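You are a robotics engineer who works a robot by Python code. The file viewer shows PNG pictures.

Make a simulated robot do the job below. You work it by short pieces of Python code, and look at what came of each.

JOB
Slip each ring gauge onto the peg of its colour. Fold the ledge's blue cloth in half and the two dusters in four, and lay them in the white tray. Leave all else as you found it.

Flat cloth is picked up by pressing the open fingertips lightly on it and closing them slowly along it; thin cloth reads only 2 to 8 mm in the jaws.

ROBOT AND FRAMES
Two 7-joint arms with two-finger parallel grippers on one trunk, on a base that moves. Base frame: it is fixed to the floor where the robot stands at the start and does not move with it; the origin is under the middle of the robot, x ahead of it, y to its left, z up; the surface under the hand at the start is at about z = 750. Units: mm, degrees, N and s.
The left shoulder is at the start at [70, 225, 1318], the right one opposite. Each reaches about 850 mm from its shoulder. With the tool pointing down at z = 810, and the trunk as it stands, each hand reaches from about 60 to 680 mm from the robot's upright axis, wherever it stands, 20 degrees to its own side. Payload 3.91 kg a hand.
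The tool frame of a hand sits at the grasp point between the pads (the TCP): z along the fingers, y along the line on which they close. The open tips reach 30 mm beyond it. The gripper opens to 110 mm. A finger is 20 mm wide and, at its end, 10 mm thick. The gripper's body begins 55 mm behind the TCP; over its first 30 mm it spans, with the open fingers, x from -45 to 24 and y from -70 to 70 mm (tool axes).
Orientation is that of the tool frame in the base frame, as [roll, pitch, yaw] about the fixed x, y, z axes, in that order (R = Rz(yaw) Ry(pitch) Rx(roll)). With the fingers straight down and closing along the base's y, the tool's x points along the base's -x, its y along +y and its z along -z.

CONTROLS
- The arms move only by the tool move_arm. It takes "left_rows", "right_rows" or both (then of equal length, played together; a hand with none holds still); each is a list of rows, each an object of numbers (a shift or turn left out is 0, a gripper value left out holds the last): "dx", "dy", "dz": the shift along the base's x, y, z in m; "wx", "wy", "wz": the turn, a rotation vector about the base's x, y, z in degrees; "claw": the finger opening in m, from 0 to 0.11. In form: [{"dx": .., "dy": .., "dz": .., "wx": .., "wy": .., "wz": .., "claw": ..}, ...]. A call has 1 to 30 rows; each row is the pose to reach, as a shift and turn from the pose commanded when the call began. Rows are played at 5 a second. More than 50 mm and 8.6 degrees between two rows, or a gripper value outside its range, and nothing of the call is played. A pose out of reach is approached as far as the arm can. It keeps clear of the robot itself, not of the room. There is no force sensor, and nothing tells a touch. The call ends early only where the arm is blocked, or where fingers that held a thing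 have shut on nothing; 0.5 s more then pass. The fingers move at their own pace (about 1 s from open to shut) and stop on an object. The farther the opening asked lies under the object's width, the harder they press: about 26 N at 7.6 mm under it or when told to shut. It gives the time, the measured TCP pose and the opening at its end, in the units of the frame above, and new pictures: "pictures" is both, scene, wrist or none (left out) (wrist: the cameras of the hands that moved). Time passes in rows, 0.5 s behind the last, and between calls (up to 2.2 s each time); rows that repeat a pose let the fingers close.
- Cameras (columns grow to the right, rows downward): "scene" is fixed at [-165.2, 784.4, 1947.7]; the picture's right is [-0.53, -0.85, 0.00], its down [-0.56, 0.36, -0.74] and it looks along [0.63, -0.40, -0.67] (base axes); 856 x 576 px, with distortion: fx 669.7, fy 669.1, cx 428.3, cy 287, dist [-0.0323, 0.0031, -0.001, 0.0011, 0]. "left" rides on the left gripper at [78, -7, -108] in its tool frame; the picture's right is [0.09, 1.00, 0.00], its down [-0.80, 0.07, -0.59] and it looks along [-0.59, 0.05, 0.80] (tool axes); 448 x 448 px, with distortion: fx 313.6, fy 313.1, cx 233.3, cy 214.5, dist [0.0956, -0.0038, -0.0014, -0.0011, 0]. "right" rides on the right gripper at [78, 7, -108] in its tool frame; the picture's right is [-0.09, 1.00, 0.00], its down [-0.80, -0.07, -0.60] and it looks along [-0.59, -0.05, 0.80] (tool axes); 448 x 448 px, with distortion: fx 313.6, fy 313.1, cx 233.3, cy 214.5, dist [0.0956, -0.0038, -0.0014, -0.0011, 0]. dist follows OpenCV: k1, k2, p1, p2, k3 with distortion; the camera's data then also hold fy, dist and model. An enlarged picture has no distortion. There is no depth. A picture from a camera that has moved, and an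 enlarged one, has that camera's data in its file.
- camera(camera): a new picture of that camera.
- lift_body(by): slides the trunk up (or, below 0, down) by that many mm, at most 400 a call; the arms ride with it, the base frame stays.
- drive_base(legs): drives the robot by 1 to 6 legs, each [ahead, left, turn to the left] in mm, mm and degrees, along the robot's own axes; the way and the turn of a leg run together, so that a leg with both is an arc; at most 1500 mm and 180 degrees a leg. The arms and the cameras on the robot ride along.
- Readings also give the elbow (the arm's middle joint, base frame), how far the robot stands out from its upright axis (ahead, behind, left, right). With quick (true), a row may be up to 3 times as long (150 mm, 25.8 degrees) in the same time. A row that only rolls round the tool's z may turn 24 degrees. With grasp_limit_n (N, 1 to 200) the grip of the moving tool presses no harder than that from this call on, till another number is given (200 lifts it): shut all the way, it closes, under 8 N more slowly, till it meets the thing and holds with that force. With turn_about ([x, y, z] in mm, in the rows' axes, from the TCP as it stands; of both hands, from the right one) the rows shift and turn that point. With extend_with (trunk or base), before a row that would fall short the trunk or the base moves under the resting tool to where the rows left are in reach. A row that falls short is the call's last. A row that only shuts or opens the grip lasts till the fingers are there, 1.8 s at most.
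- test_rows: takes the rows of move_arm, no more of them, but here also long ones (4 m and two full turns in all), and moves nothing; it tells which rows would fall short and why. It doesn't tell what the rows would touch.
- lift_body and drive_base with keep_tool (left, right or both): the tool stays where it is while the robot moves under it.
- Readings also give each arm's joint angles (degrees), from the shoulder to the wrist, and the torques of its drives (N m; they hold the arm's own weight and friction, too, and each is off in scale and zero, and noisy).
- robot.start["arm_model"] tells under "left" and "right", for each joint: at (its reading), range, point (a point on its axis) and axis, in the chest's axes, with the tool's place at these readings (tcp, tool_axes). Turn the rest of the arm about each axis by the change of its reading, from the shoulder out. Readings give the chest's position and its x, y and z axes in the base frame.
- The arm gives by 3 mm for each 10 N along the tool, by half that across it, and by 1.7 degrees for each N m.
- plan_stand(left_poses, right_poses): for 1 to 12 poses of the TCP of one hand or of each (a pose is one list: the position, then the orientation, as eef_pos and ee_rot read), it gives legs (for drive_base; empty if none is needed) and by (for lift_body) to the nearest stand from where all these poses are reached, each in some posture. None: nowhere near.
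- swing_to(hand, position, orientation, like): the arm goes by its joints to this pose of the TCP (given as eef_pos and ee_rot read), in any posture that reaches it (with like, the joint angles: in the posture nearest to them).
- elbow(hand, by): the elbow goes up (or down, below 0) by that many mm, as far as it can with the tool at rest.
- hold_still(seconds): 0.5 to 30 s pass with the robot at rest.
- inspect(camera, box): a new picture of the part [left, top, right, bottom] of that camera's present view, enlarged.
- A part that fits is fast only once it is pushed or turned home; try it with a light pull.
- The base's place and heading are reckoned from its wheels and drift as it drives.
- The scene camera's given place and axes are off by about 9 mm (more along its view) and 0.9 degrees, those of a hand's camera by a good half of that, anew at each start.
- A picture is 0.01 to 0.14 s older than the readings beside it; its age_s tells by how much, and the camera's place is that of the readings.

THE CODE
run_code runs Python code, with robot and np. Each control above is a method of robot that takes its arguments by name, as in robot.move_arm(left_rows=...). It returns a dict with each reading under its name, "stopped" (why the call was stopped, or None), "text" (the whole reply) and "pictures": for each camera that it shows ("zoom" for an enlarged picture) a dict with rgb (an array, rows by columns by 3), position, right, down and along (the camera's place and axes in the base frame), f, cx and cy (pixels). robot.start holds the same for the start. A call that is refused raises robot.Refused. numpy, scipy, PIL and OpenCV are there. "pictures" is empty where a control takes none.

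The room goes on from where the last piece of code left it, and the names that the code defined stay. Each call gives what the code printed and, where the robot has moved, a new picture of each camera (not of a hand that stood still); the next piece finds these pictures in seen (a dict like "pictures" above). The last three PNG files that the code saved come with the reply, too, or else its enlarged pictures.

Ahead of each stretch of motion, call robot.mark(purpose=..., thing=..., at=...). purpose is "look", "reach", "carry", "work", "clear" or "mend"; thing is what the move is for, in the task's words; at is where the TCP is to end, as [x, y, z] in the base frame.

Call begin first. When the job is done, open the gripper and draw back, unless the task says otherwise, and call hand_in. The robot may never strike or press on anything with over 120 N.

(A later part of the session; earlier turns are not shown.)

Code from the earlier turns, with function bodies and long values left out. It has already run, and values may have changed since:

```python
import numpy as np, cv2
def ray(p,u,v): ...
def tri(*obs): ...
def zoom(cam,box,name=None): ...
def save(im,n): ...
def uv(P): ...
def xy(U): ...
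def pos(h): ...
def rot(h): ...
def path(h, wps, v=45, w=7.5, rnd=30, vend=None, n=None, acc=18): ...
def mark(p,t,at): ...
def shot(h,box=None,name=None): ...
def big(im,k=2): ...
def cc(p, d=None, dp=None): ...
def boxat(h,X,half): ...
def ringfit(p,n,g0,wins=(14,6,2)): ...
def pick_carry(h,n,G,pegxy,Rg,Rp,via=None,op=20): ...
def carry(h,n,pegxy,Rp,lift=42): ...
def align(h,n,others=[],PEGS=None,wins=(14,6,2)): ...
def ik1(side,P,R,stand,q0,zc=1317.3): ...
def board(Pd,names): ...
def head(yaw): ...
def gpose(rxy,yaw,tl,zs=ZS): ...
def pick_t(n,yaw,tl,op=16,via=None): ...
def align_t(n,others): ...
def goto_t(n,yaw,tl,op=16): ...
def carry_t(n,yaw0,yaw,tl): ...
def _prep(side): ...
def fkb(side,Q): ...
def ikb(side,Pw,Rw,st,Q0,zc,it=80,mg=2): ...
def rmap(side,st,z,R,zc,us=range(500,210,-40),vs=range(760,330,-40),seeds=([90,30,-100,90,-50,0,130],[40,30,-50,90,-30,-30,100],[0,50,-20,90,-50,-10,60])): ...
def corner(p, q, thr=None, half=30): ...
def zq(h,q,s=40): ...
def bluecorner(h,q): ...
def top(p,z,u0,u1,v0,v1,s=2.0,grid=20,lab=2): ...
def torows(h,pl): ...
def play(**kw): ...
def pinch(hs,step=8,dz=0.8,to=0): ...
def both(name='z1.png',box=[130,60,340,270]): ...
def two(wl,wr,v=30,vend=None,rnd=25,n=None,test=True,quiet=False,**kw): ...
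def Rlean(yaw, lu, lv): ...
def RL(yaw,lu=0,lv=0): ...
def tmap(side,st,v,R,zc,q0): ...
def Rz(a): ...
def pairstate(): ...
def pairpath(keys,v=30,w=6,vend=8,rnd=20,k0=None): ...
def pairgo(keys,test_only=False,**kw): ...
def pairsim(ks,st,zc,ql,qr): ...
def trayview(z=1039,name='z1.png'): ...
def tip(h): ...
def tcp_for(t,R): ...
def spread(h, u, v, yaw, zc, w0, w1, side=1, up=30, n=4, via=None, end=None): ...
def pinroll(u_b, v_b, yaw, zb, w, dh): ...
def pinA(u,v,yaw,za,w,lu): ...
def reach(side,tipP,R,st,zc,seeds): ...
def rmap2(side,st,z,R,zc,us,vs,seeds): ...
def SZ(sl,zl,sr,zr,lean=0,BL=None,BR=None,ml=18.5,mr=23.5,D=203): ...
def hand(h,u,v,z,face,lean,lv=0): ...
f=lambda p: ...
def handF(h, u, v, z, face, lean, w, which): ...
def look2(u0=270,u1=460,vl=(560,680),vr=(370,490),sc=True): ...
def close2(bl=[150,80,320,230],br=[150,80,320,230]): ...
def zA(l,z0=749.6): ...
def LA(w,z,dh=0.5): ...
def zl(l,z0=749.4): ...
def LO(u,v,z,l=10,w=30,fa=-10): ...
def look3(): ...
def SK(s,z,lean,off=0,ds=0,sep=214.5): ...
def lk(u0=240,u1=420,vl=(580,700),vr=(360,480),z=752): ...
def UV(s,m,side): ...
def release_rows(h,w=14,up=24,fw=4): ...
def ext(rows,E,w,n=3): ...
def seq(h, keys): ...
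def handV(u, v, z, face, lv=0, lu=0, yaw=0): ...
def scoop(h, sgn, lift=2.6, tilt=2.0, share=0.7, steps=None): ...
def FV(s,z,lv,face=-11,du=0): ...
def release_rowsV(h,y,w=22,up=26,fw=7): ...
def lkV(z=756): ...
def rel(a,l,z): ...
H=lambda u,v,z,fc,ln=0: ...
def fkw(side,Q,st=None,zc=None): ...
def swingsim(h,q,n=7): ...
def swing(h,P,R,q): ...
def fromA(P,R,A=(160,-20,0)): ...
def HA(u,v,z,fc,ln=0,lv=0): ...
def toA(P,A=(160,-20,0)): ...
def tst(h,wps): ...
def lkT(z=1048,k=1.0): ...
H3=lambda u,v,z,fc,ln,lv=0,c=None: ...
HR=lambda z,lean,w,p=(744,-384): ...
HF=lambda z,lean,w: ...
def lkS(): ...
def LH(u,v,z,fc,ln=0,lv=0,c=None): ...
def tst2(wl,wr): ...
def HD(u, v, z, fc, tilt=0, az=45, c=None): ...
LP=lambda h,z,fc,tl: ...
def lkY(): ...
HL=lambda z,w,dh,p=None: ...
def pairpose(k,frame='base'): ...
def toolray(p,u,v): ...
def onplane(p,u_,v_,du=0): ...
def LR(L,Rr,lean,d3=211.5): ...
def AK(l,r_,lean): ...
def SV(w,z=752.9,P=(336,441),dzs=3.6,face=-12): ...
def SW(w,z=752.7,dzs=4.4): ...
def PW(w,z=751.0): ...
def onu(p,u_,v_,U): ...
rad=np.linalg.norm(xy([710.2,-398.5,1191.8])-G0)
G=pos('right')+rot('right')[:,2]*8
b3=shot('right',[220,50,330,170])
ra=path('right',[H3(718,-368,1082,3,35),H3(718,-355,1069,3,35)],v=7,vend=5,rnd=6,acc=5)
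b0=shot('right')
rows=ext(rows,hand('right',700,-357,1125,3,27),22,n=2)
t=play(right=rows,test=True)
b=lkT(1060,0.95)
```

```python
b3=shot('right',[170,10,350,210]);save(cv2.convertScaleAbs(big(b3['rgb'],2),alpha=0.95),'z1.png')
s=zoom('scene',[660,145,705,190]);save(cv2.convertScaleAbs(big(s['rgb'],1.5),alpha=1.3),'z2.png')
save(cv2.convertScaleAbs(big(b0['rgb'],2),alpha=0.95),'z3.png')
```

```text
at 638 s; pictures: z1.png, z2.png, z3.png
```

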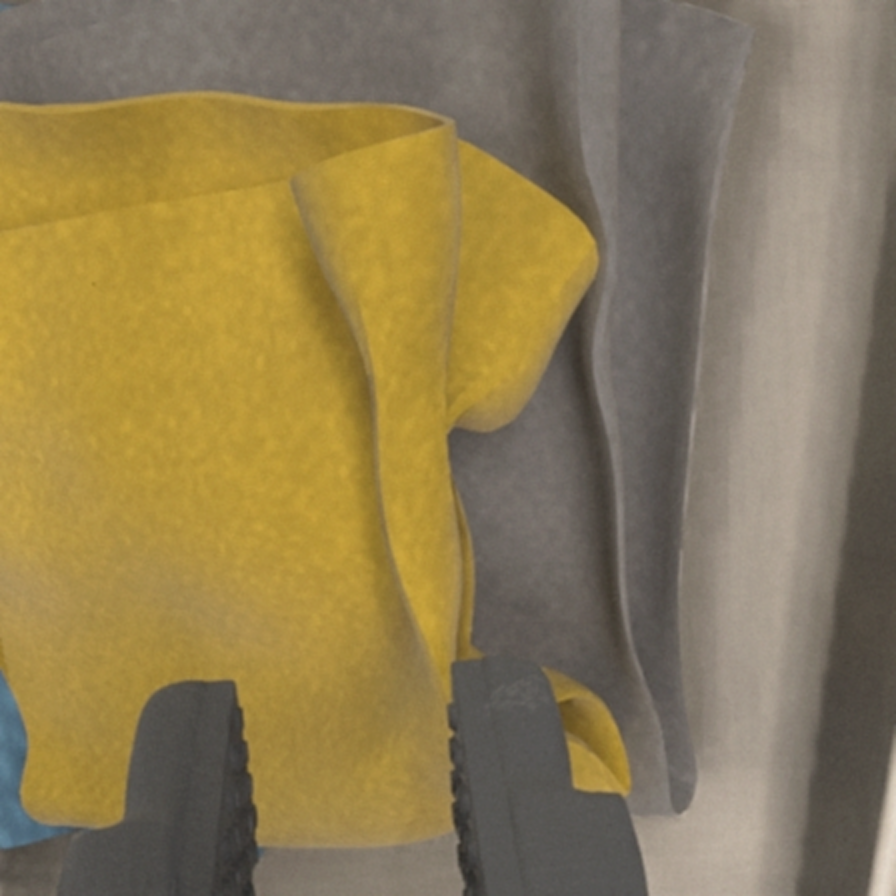

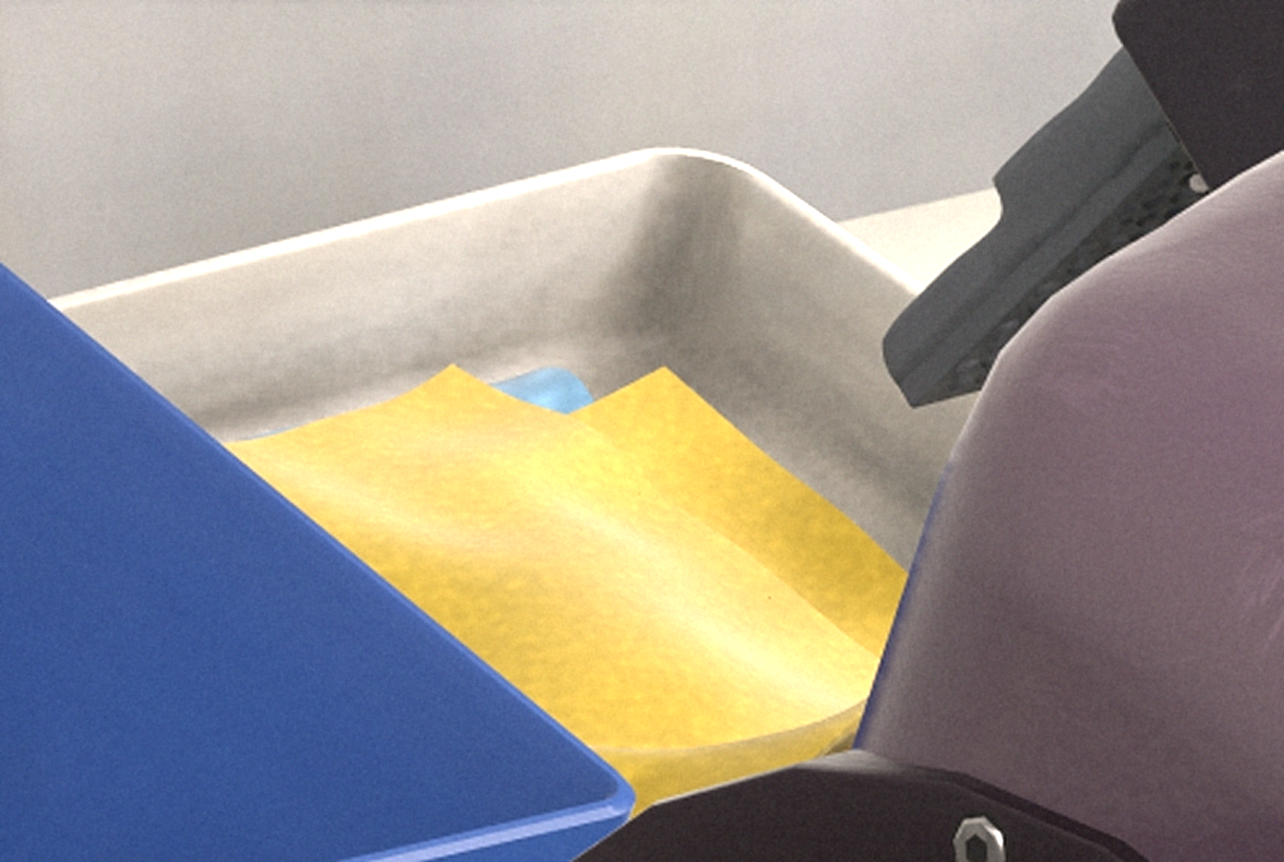

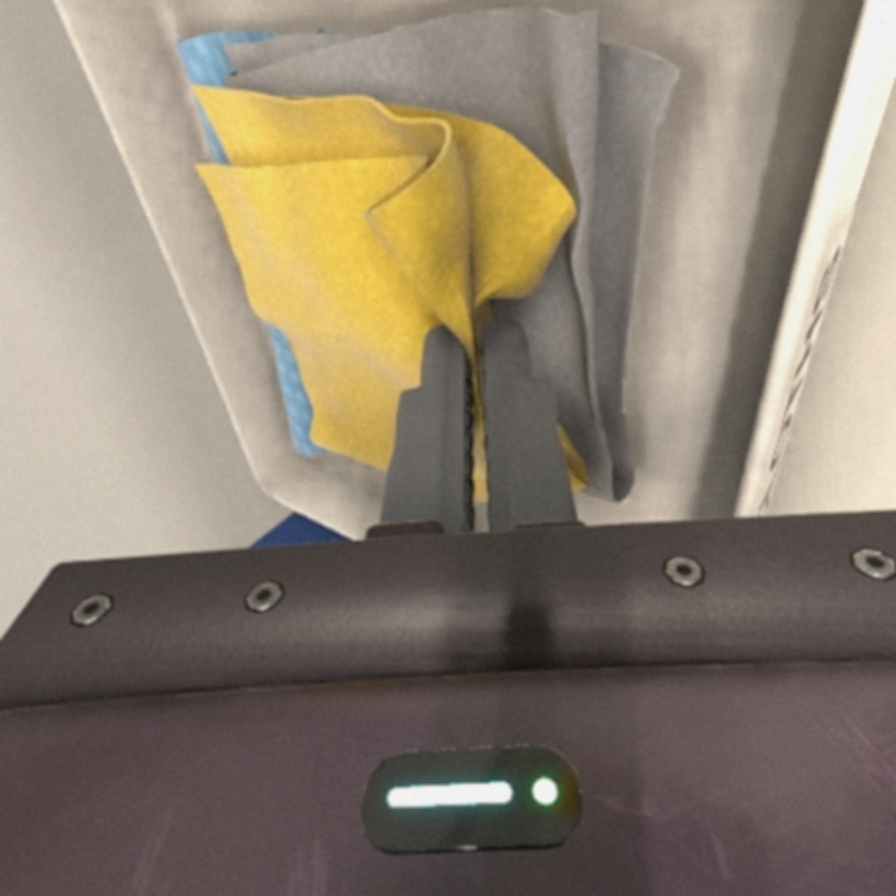

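```python
def TW(w,z=1051.5): return handF('right',773,-366,z,3,-3.3,float(w),+1)
mark('work','yellow duster, smooth it in the tray',TW(92)[0])
m1=hand('right',742,-363,1118,3,10)
rows=path('right',[(m1[0],m1[1],22.),TW(22,1082)],v=28,w=7,vend=12)
rows+=[TW(22,1070),TW(22,1061),TW(22,1055),TW(22)]
rows+=[TW(w) for w in np.linspace(22,92,9)[1:]];rows.append(rows[-1])
rows+=[TW(92,1062),TW(92,1085)]
rows=ext(rows,hand('right',715,-360,1135,3,12),92.,n=3)
t=play(right=rows,test=True)
if 'every row' in t['text']: play(right=rows)
b=lkT(1060,0.95)
```

```text
24 rows: every row is in reach
left uvz [479.  269.3 960.2] rpy [-178.4    0.1   78.2] w 15.8 q [ 58.  72. -92. 118. -66. -22.  39.] el [ 325.  480. 1341.]
right uvz [ 708.8 -360.4 1164.5] rpy [-167.9   -0.1  -96.9] w 91.5 q [ 111.   58. -115.   93.  -72.    4.   32.] el [ 396. -493. 1456.]
t 643.7 base uv [163.  -25.9] -0.1 chest z 1400.1 stopped None
at 644 s; pictures: scene, right, z1.png, z2.png, z3.png
```

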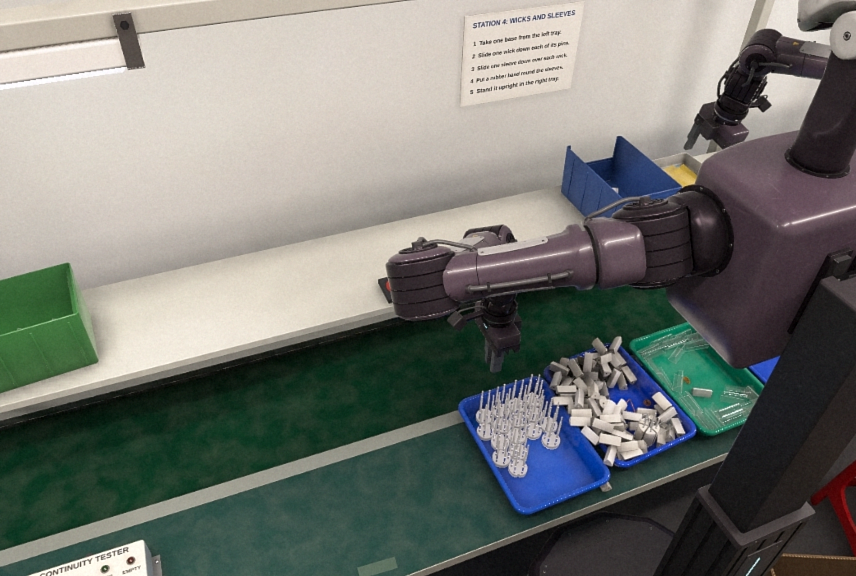

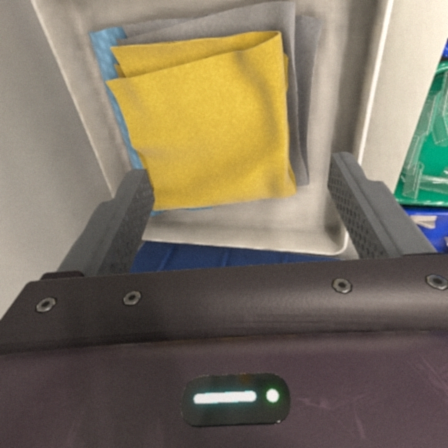

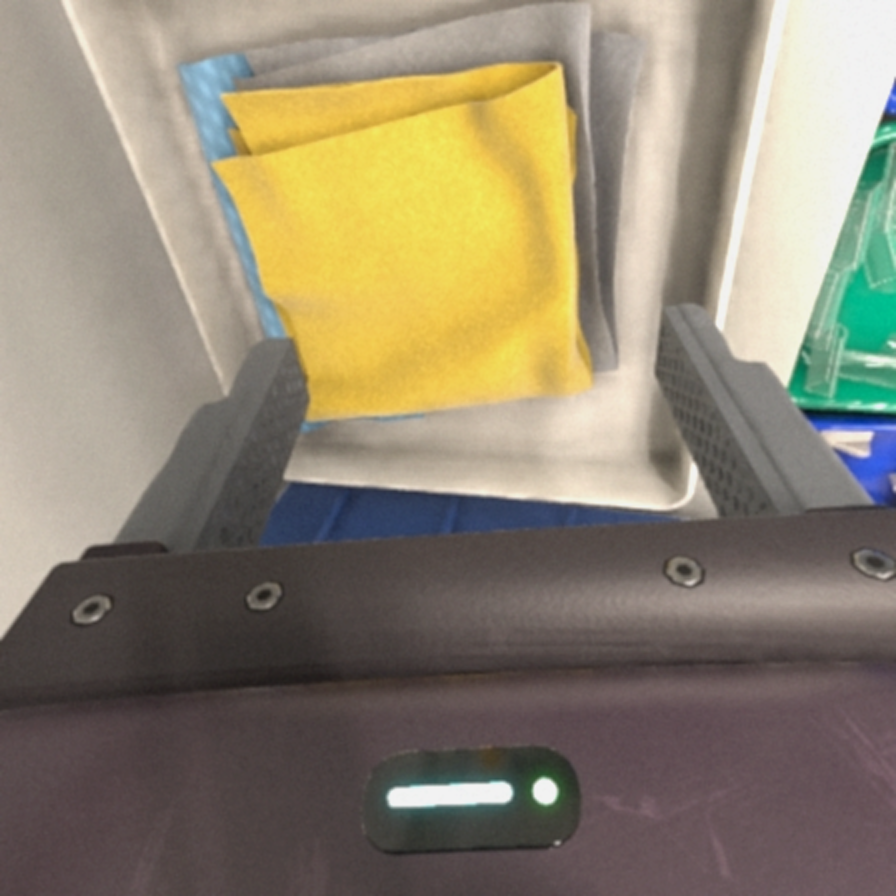

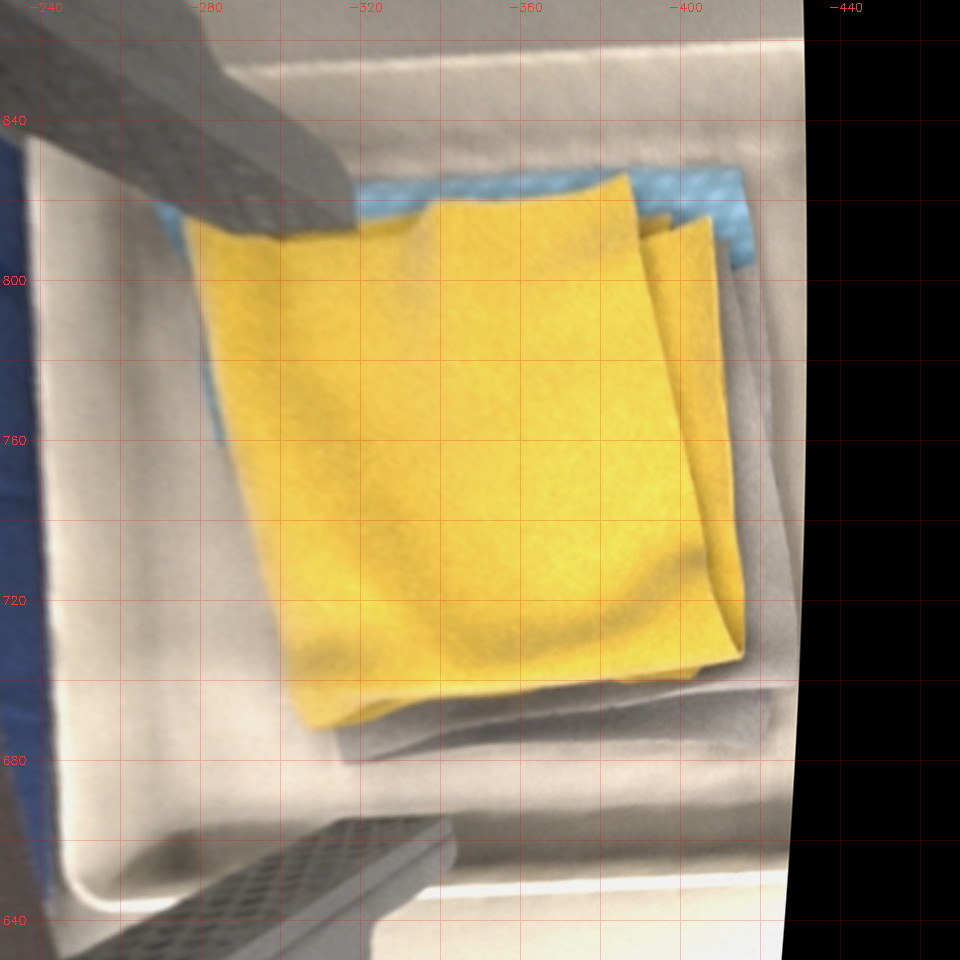

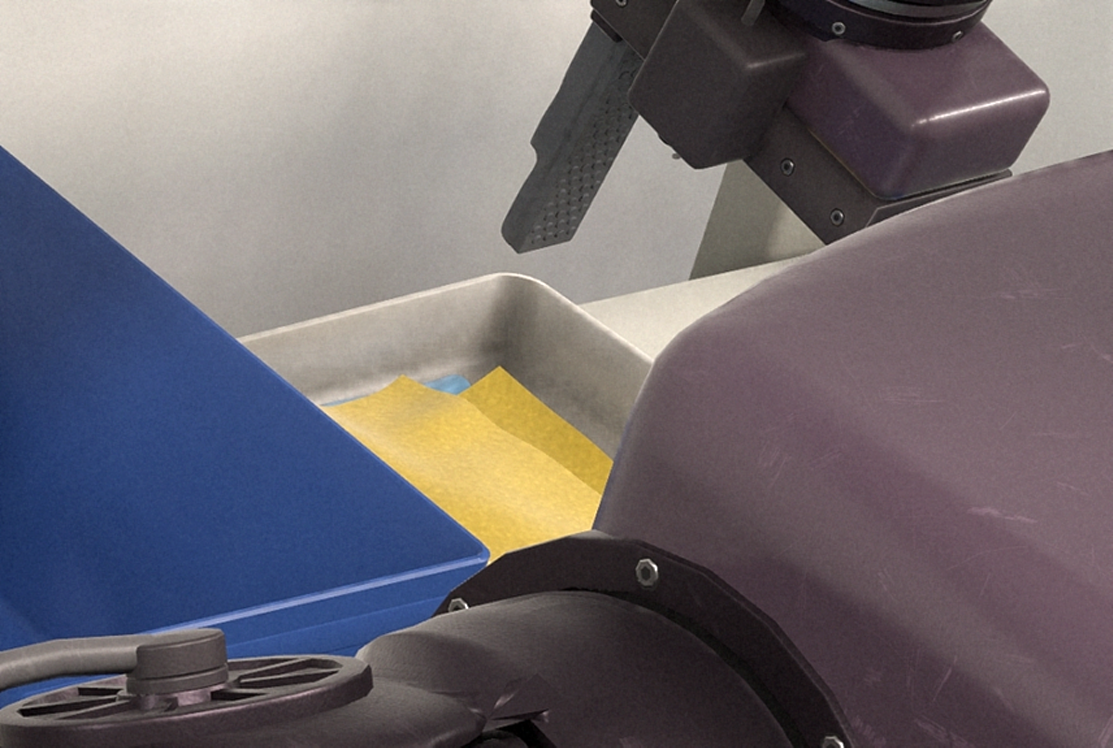

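```python
b3=shot('right',[80,0,340,250]);save(cv2.convertScaleAbs(big(b3['rgb'],2),alpha=1.0),'z1.png')
b4=shot('right',[220,0,340,120]);b5=shot('right',[80,10,180,110])
save(np.hstack([big(b5['rgb'],2),big(b4['rgb'],2)]),'z2.png')
s=zoom('scene',[660,145,705,190]);save(cv2.convertScaleAbs(big(s['rgb'],1.5),alpha=1.2),'z3.png')
```

```text
at 644 s; pictures: z1.png, z2.png, z3.png
```

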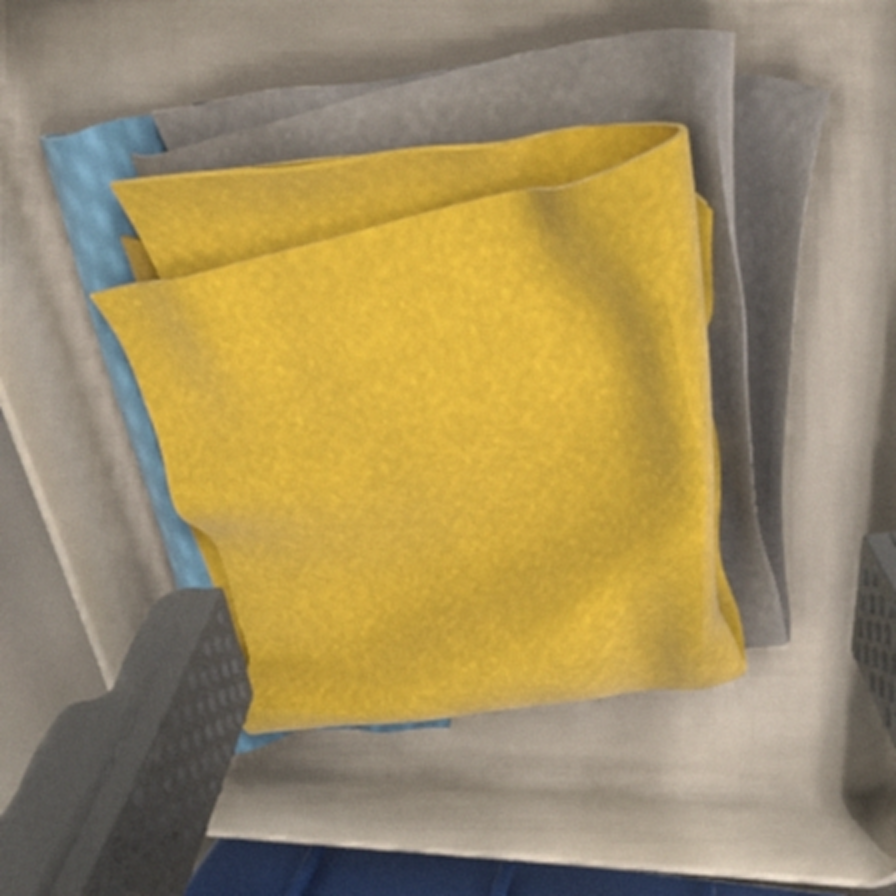

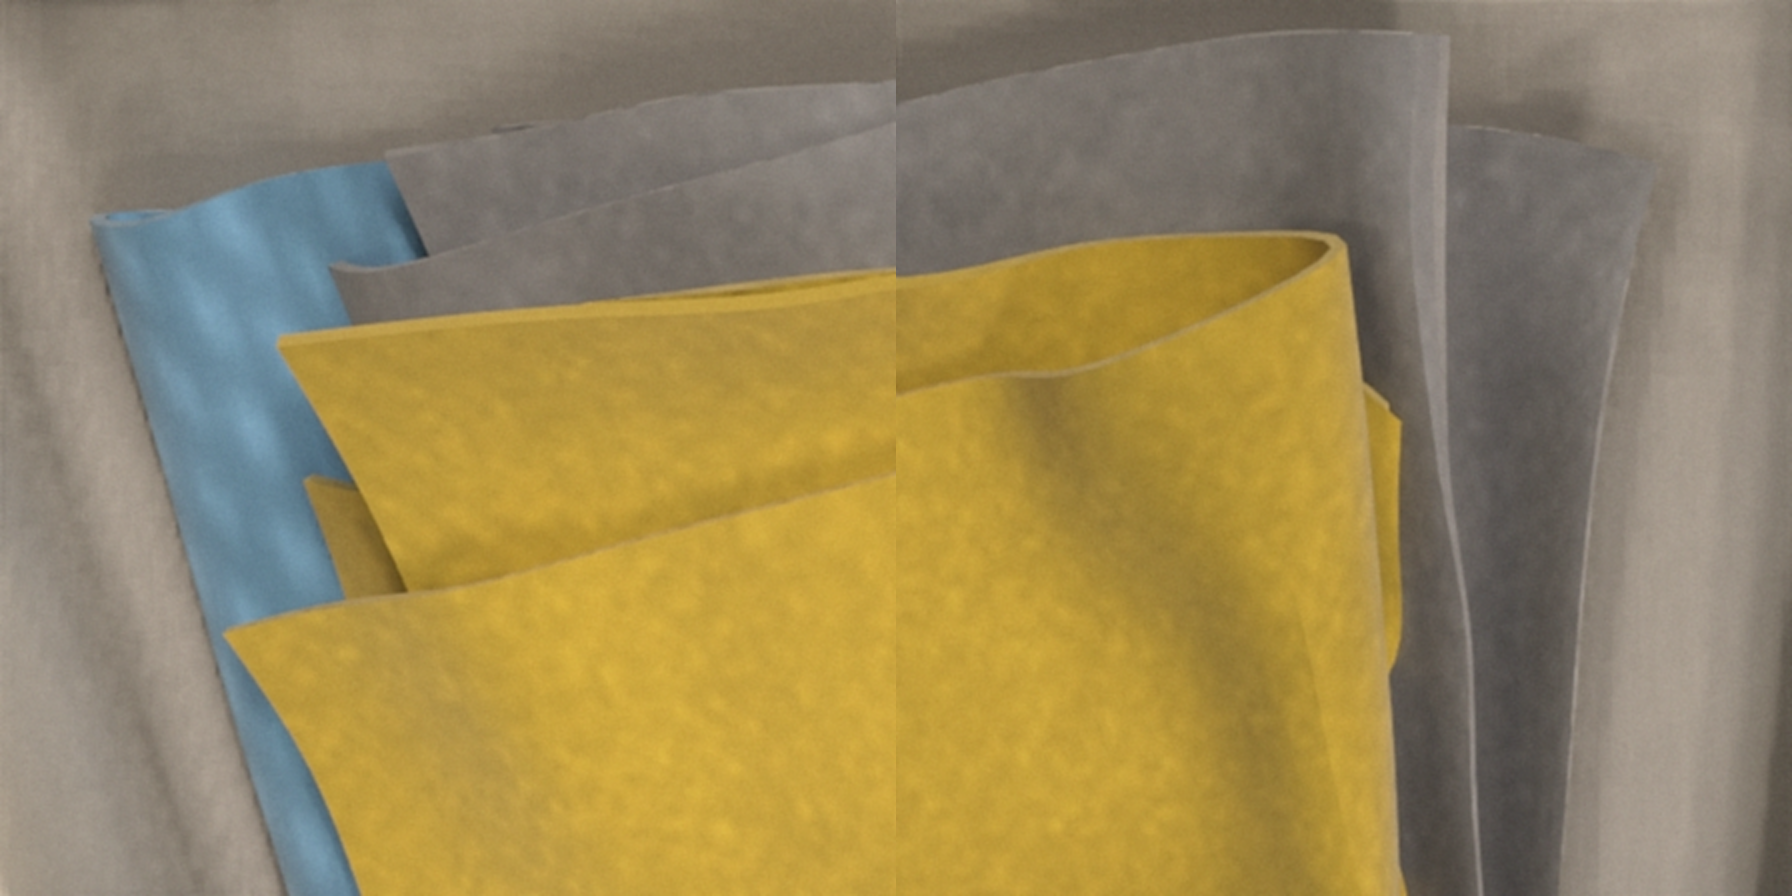

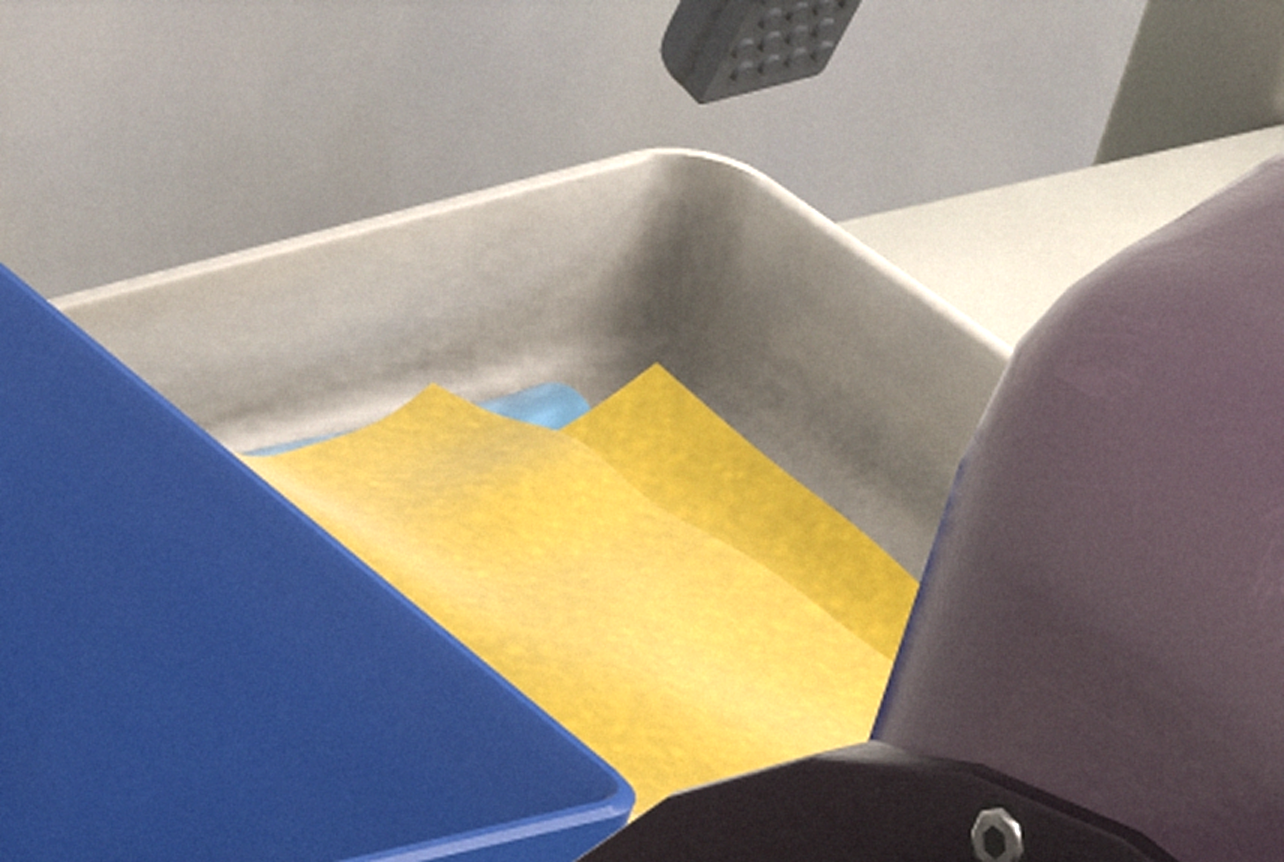

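```python
bprev=b3
mark('clear','yellow duster',xy([592,-385,1215]))
wr=[H3(655,-372,1172,3,15,0,92),H3(600,-385,1185,3,18,0,92)]
wl=[(xy([425,300,975]),rot('left'),90)]
r=two(wl,wr,v=30)
b=shot('right');save(cv2.convertScaleAbs(big(b['rgb'],2),alpha=1.0),'z1.png')
b6=shot('right',[40,20,260,240]);save(big(b6['rgb'],2),'z2.png')
s=zoom('scene',[360,110,760,330]);save(cv2.convertScaleAbs(big(s['rgb'],1.5),alpha=1.0),'z3.png')
```

```text
6 rows: every row is in reach
left uvz [425.2 300.5 974.8] rpy [-178.2    0.1   78.2] w 90.0 q [ 56.  85. -93. 126. -62. -23.  34.] el [ 268.  499. 1372.]
right uvz [ 590.4 -385.7 1213.5] rpy [-162.     0.1  -97. ] w 91.5 q [ 121.   85. -108.  122.  -84.   -1.   34.] el [ 271. -546. 1417.]
t 645.3 base uv [163.  -25.9] -0.1 chest z 1400.1 stopped None
at 645 s; pictures: scene, right, left, z1.png, z2.png, z3.png
```

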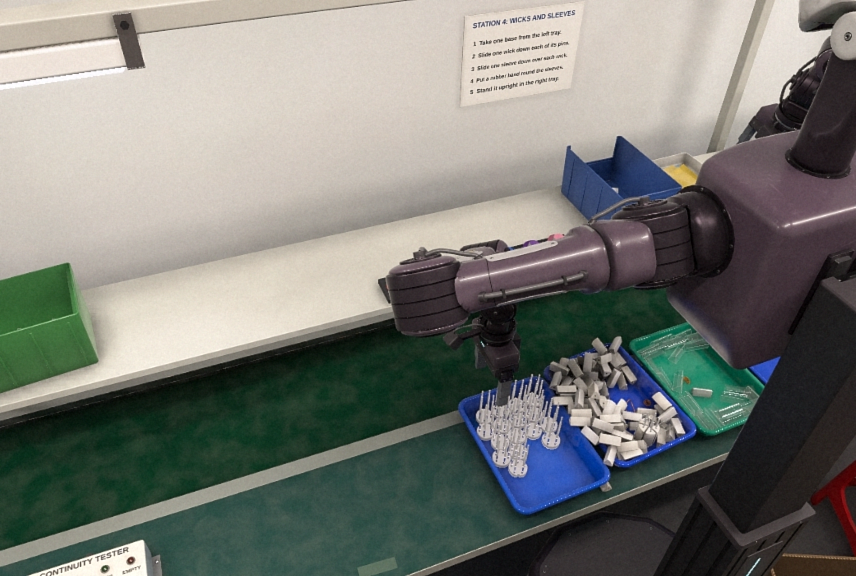

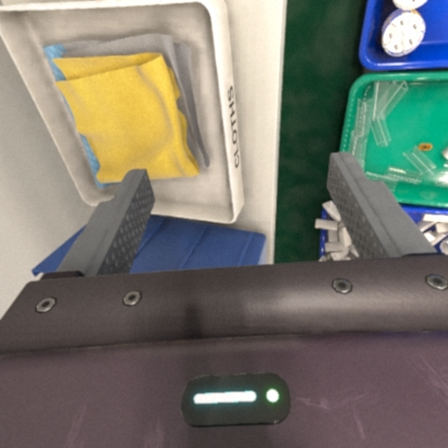

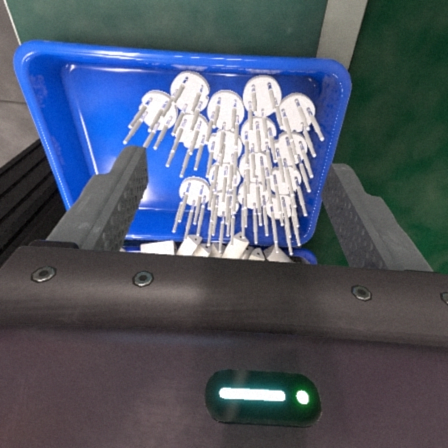

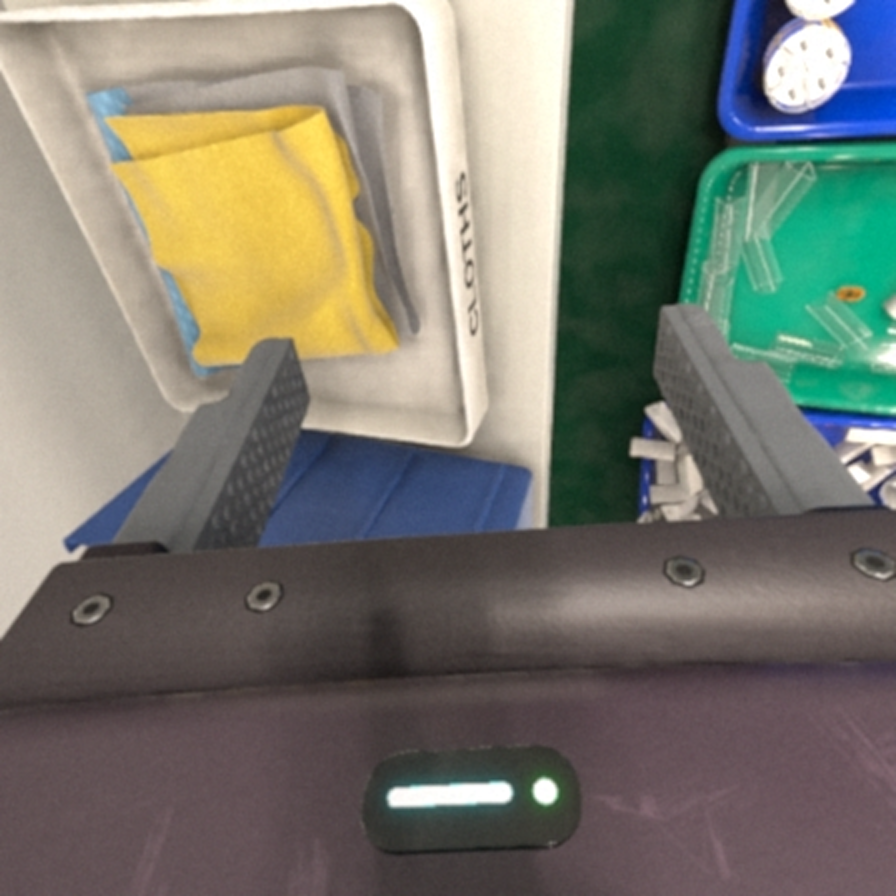

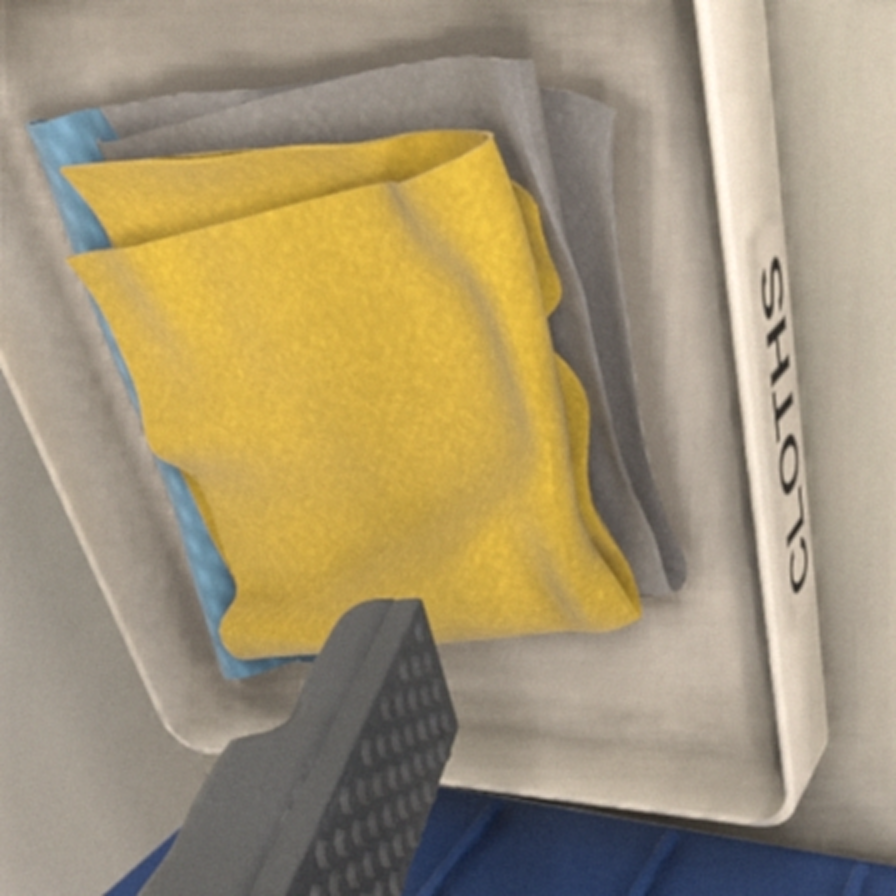

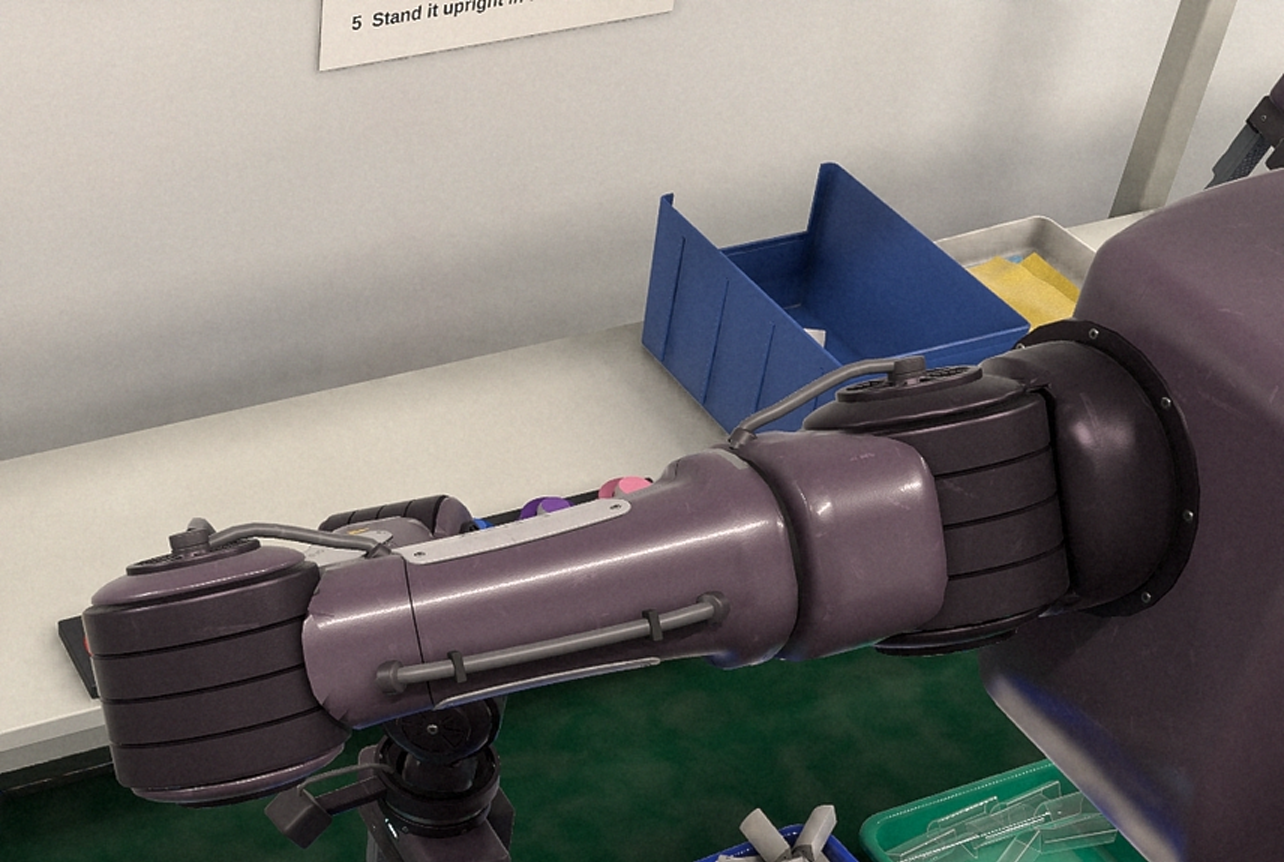

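```python
P1=cc(bprev);P2=cc(b6)
for nm,p,q in[('top far-right',(91,294),(68,259)),('3rd far-right',(111,183),(62,168)),('top near-right',(684,124),(490,131)),('near-left',(745,670),(640,612)),('far-left',(252,732),(228,650)),('far mid',(180,513),(150,452)),('grey top near-right',(734,33),(533,60)),('grey bottom near-right',(826,92),(614,108)),('blue',(43,137),(30,123))]:
    X,e_=tri((P1,p[0]/2,p[1]/2),(P2,q[0]/2,q[1]/2));print(nm,uv(X).round(0),e_)
```

```text
top far-right [ 827. -387. 1059.] [0.5, 0.5]
3rd far-right [ 812. -409. 1066.] [0.6, 0.6]
top near-right [ 706. -416. 1059.] [0.9, 0.9]
near-left [ 687. -307. 1058.] [0.7, 0.7]
far-left [ 803. -290. 1077.] [0.8, 0.8]
far mid [ 813. -343. 1069.] [0.4, 0.4]
grey top near-right [ 699. -428. 1050.] [0.5, 0.5]
grey bottom near-right [ 683. -419. 1049.] [0.6, 0.6]
blue [ 837. -414. 1046.] [0.6, 0.6]
at 645 s; pictures: none, as the robot has not moved
```

Request:
hand_in()

```text
Handed in.
```

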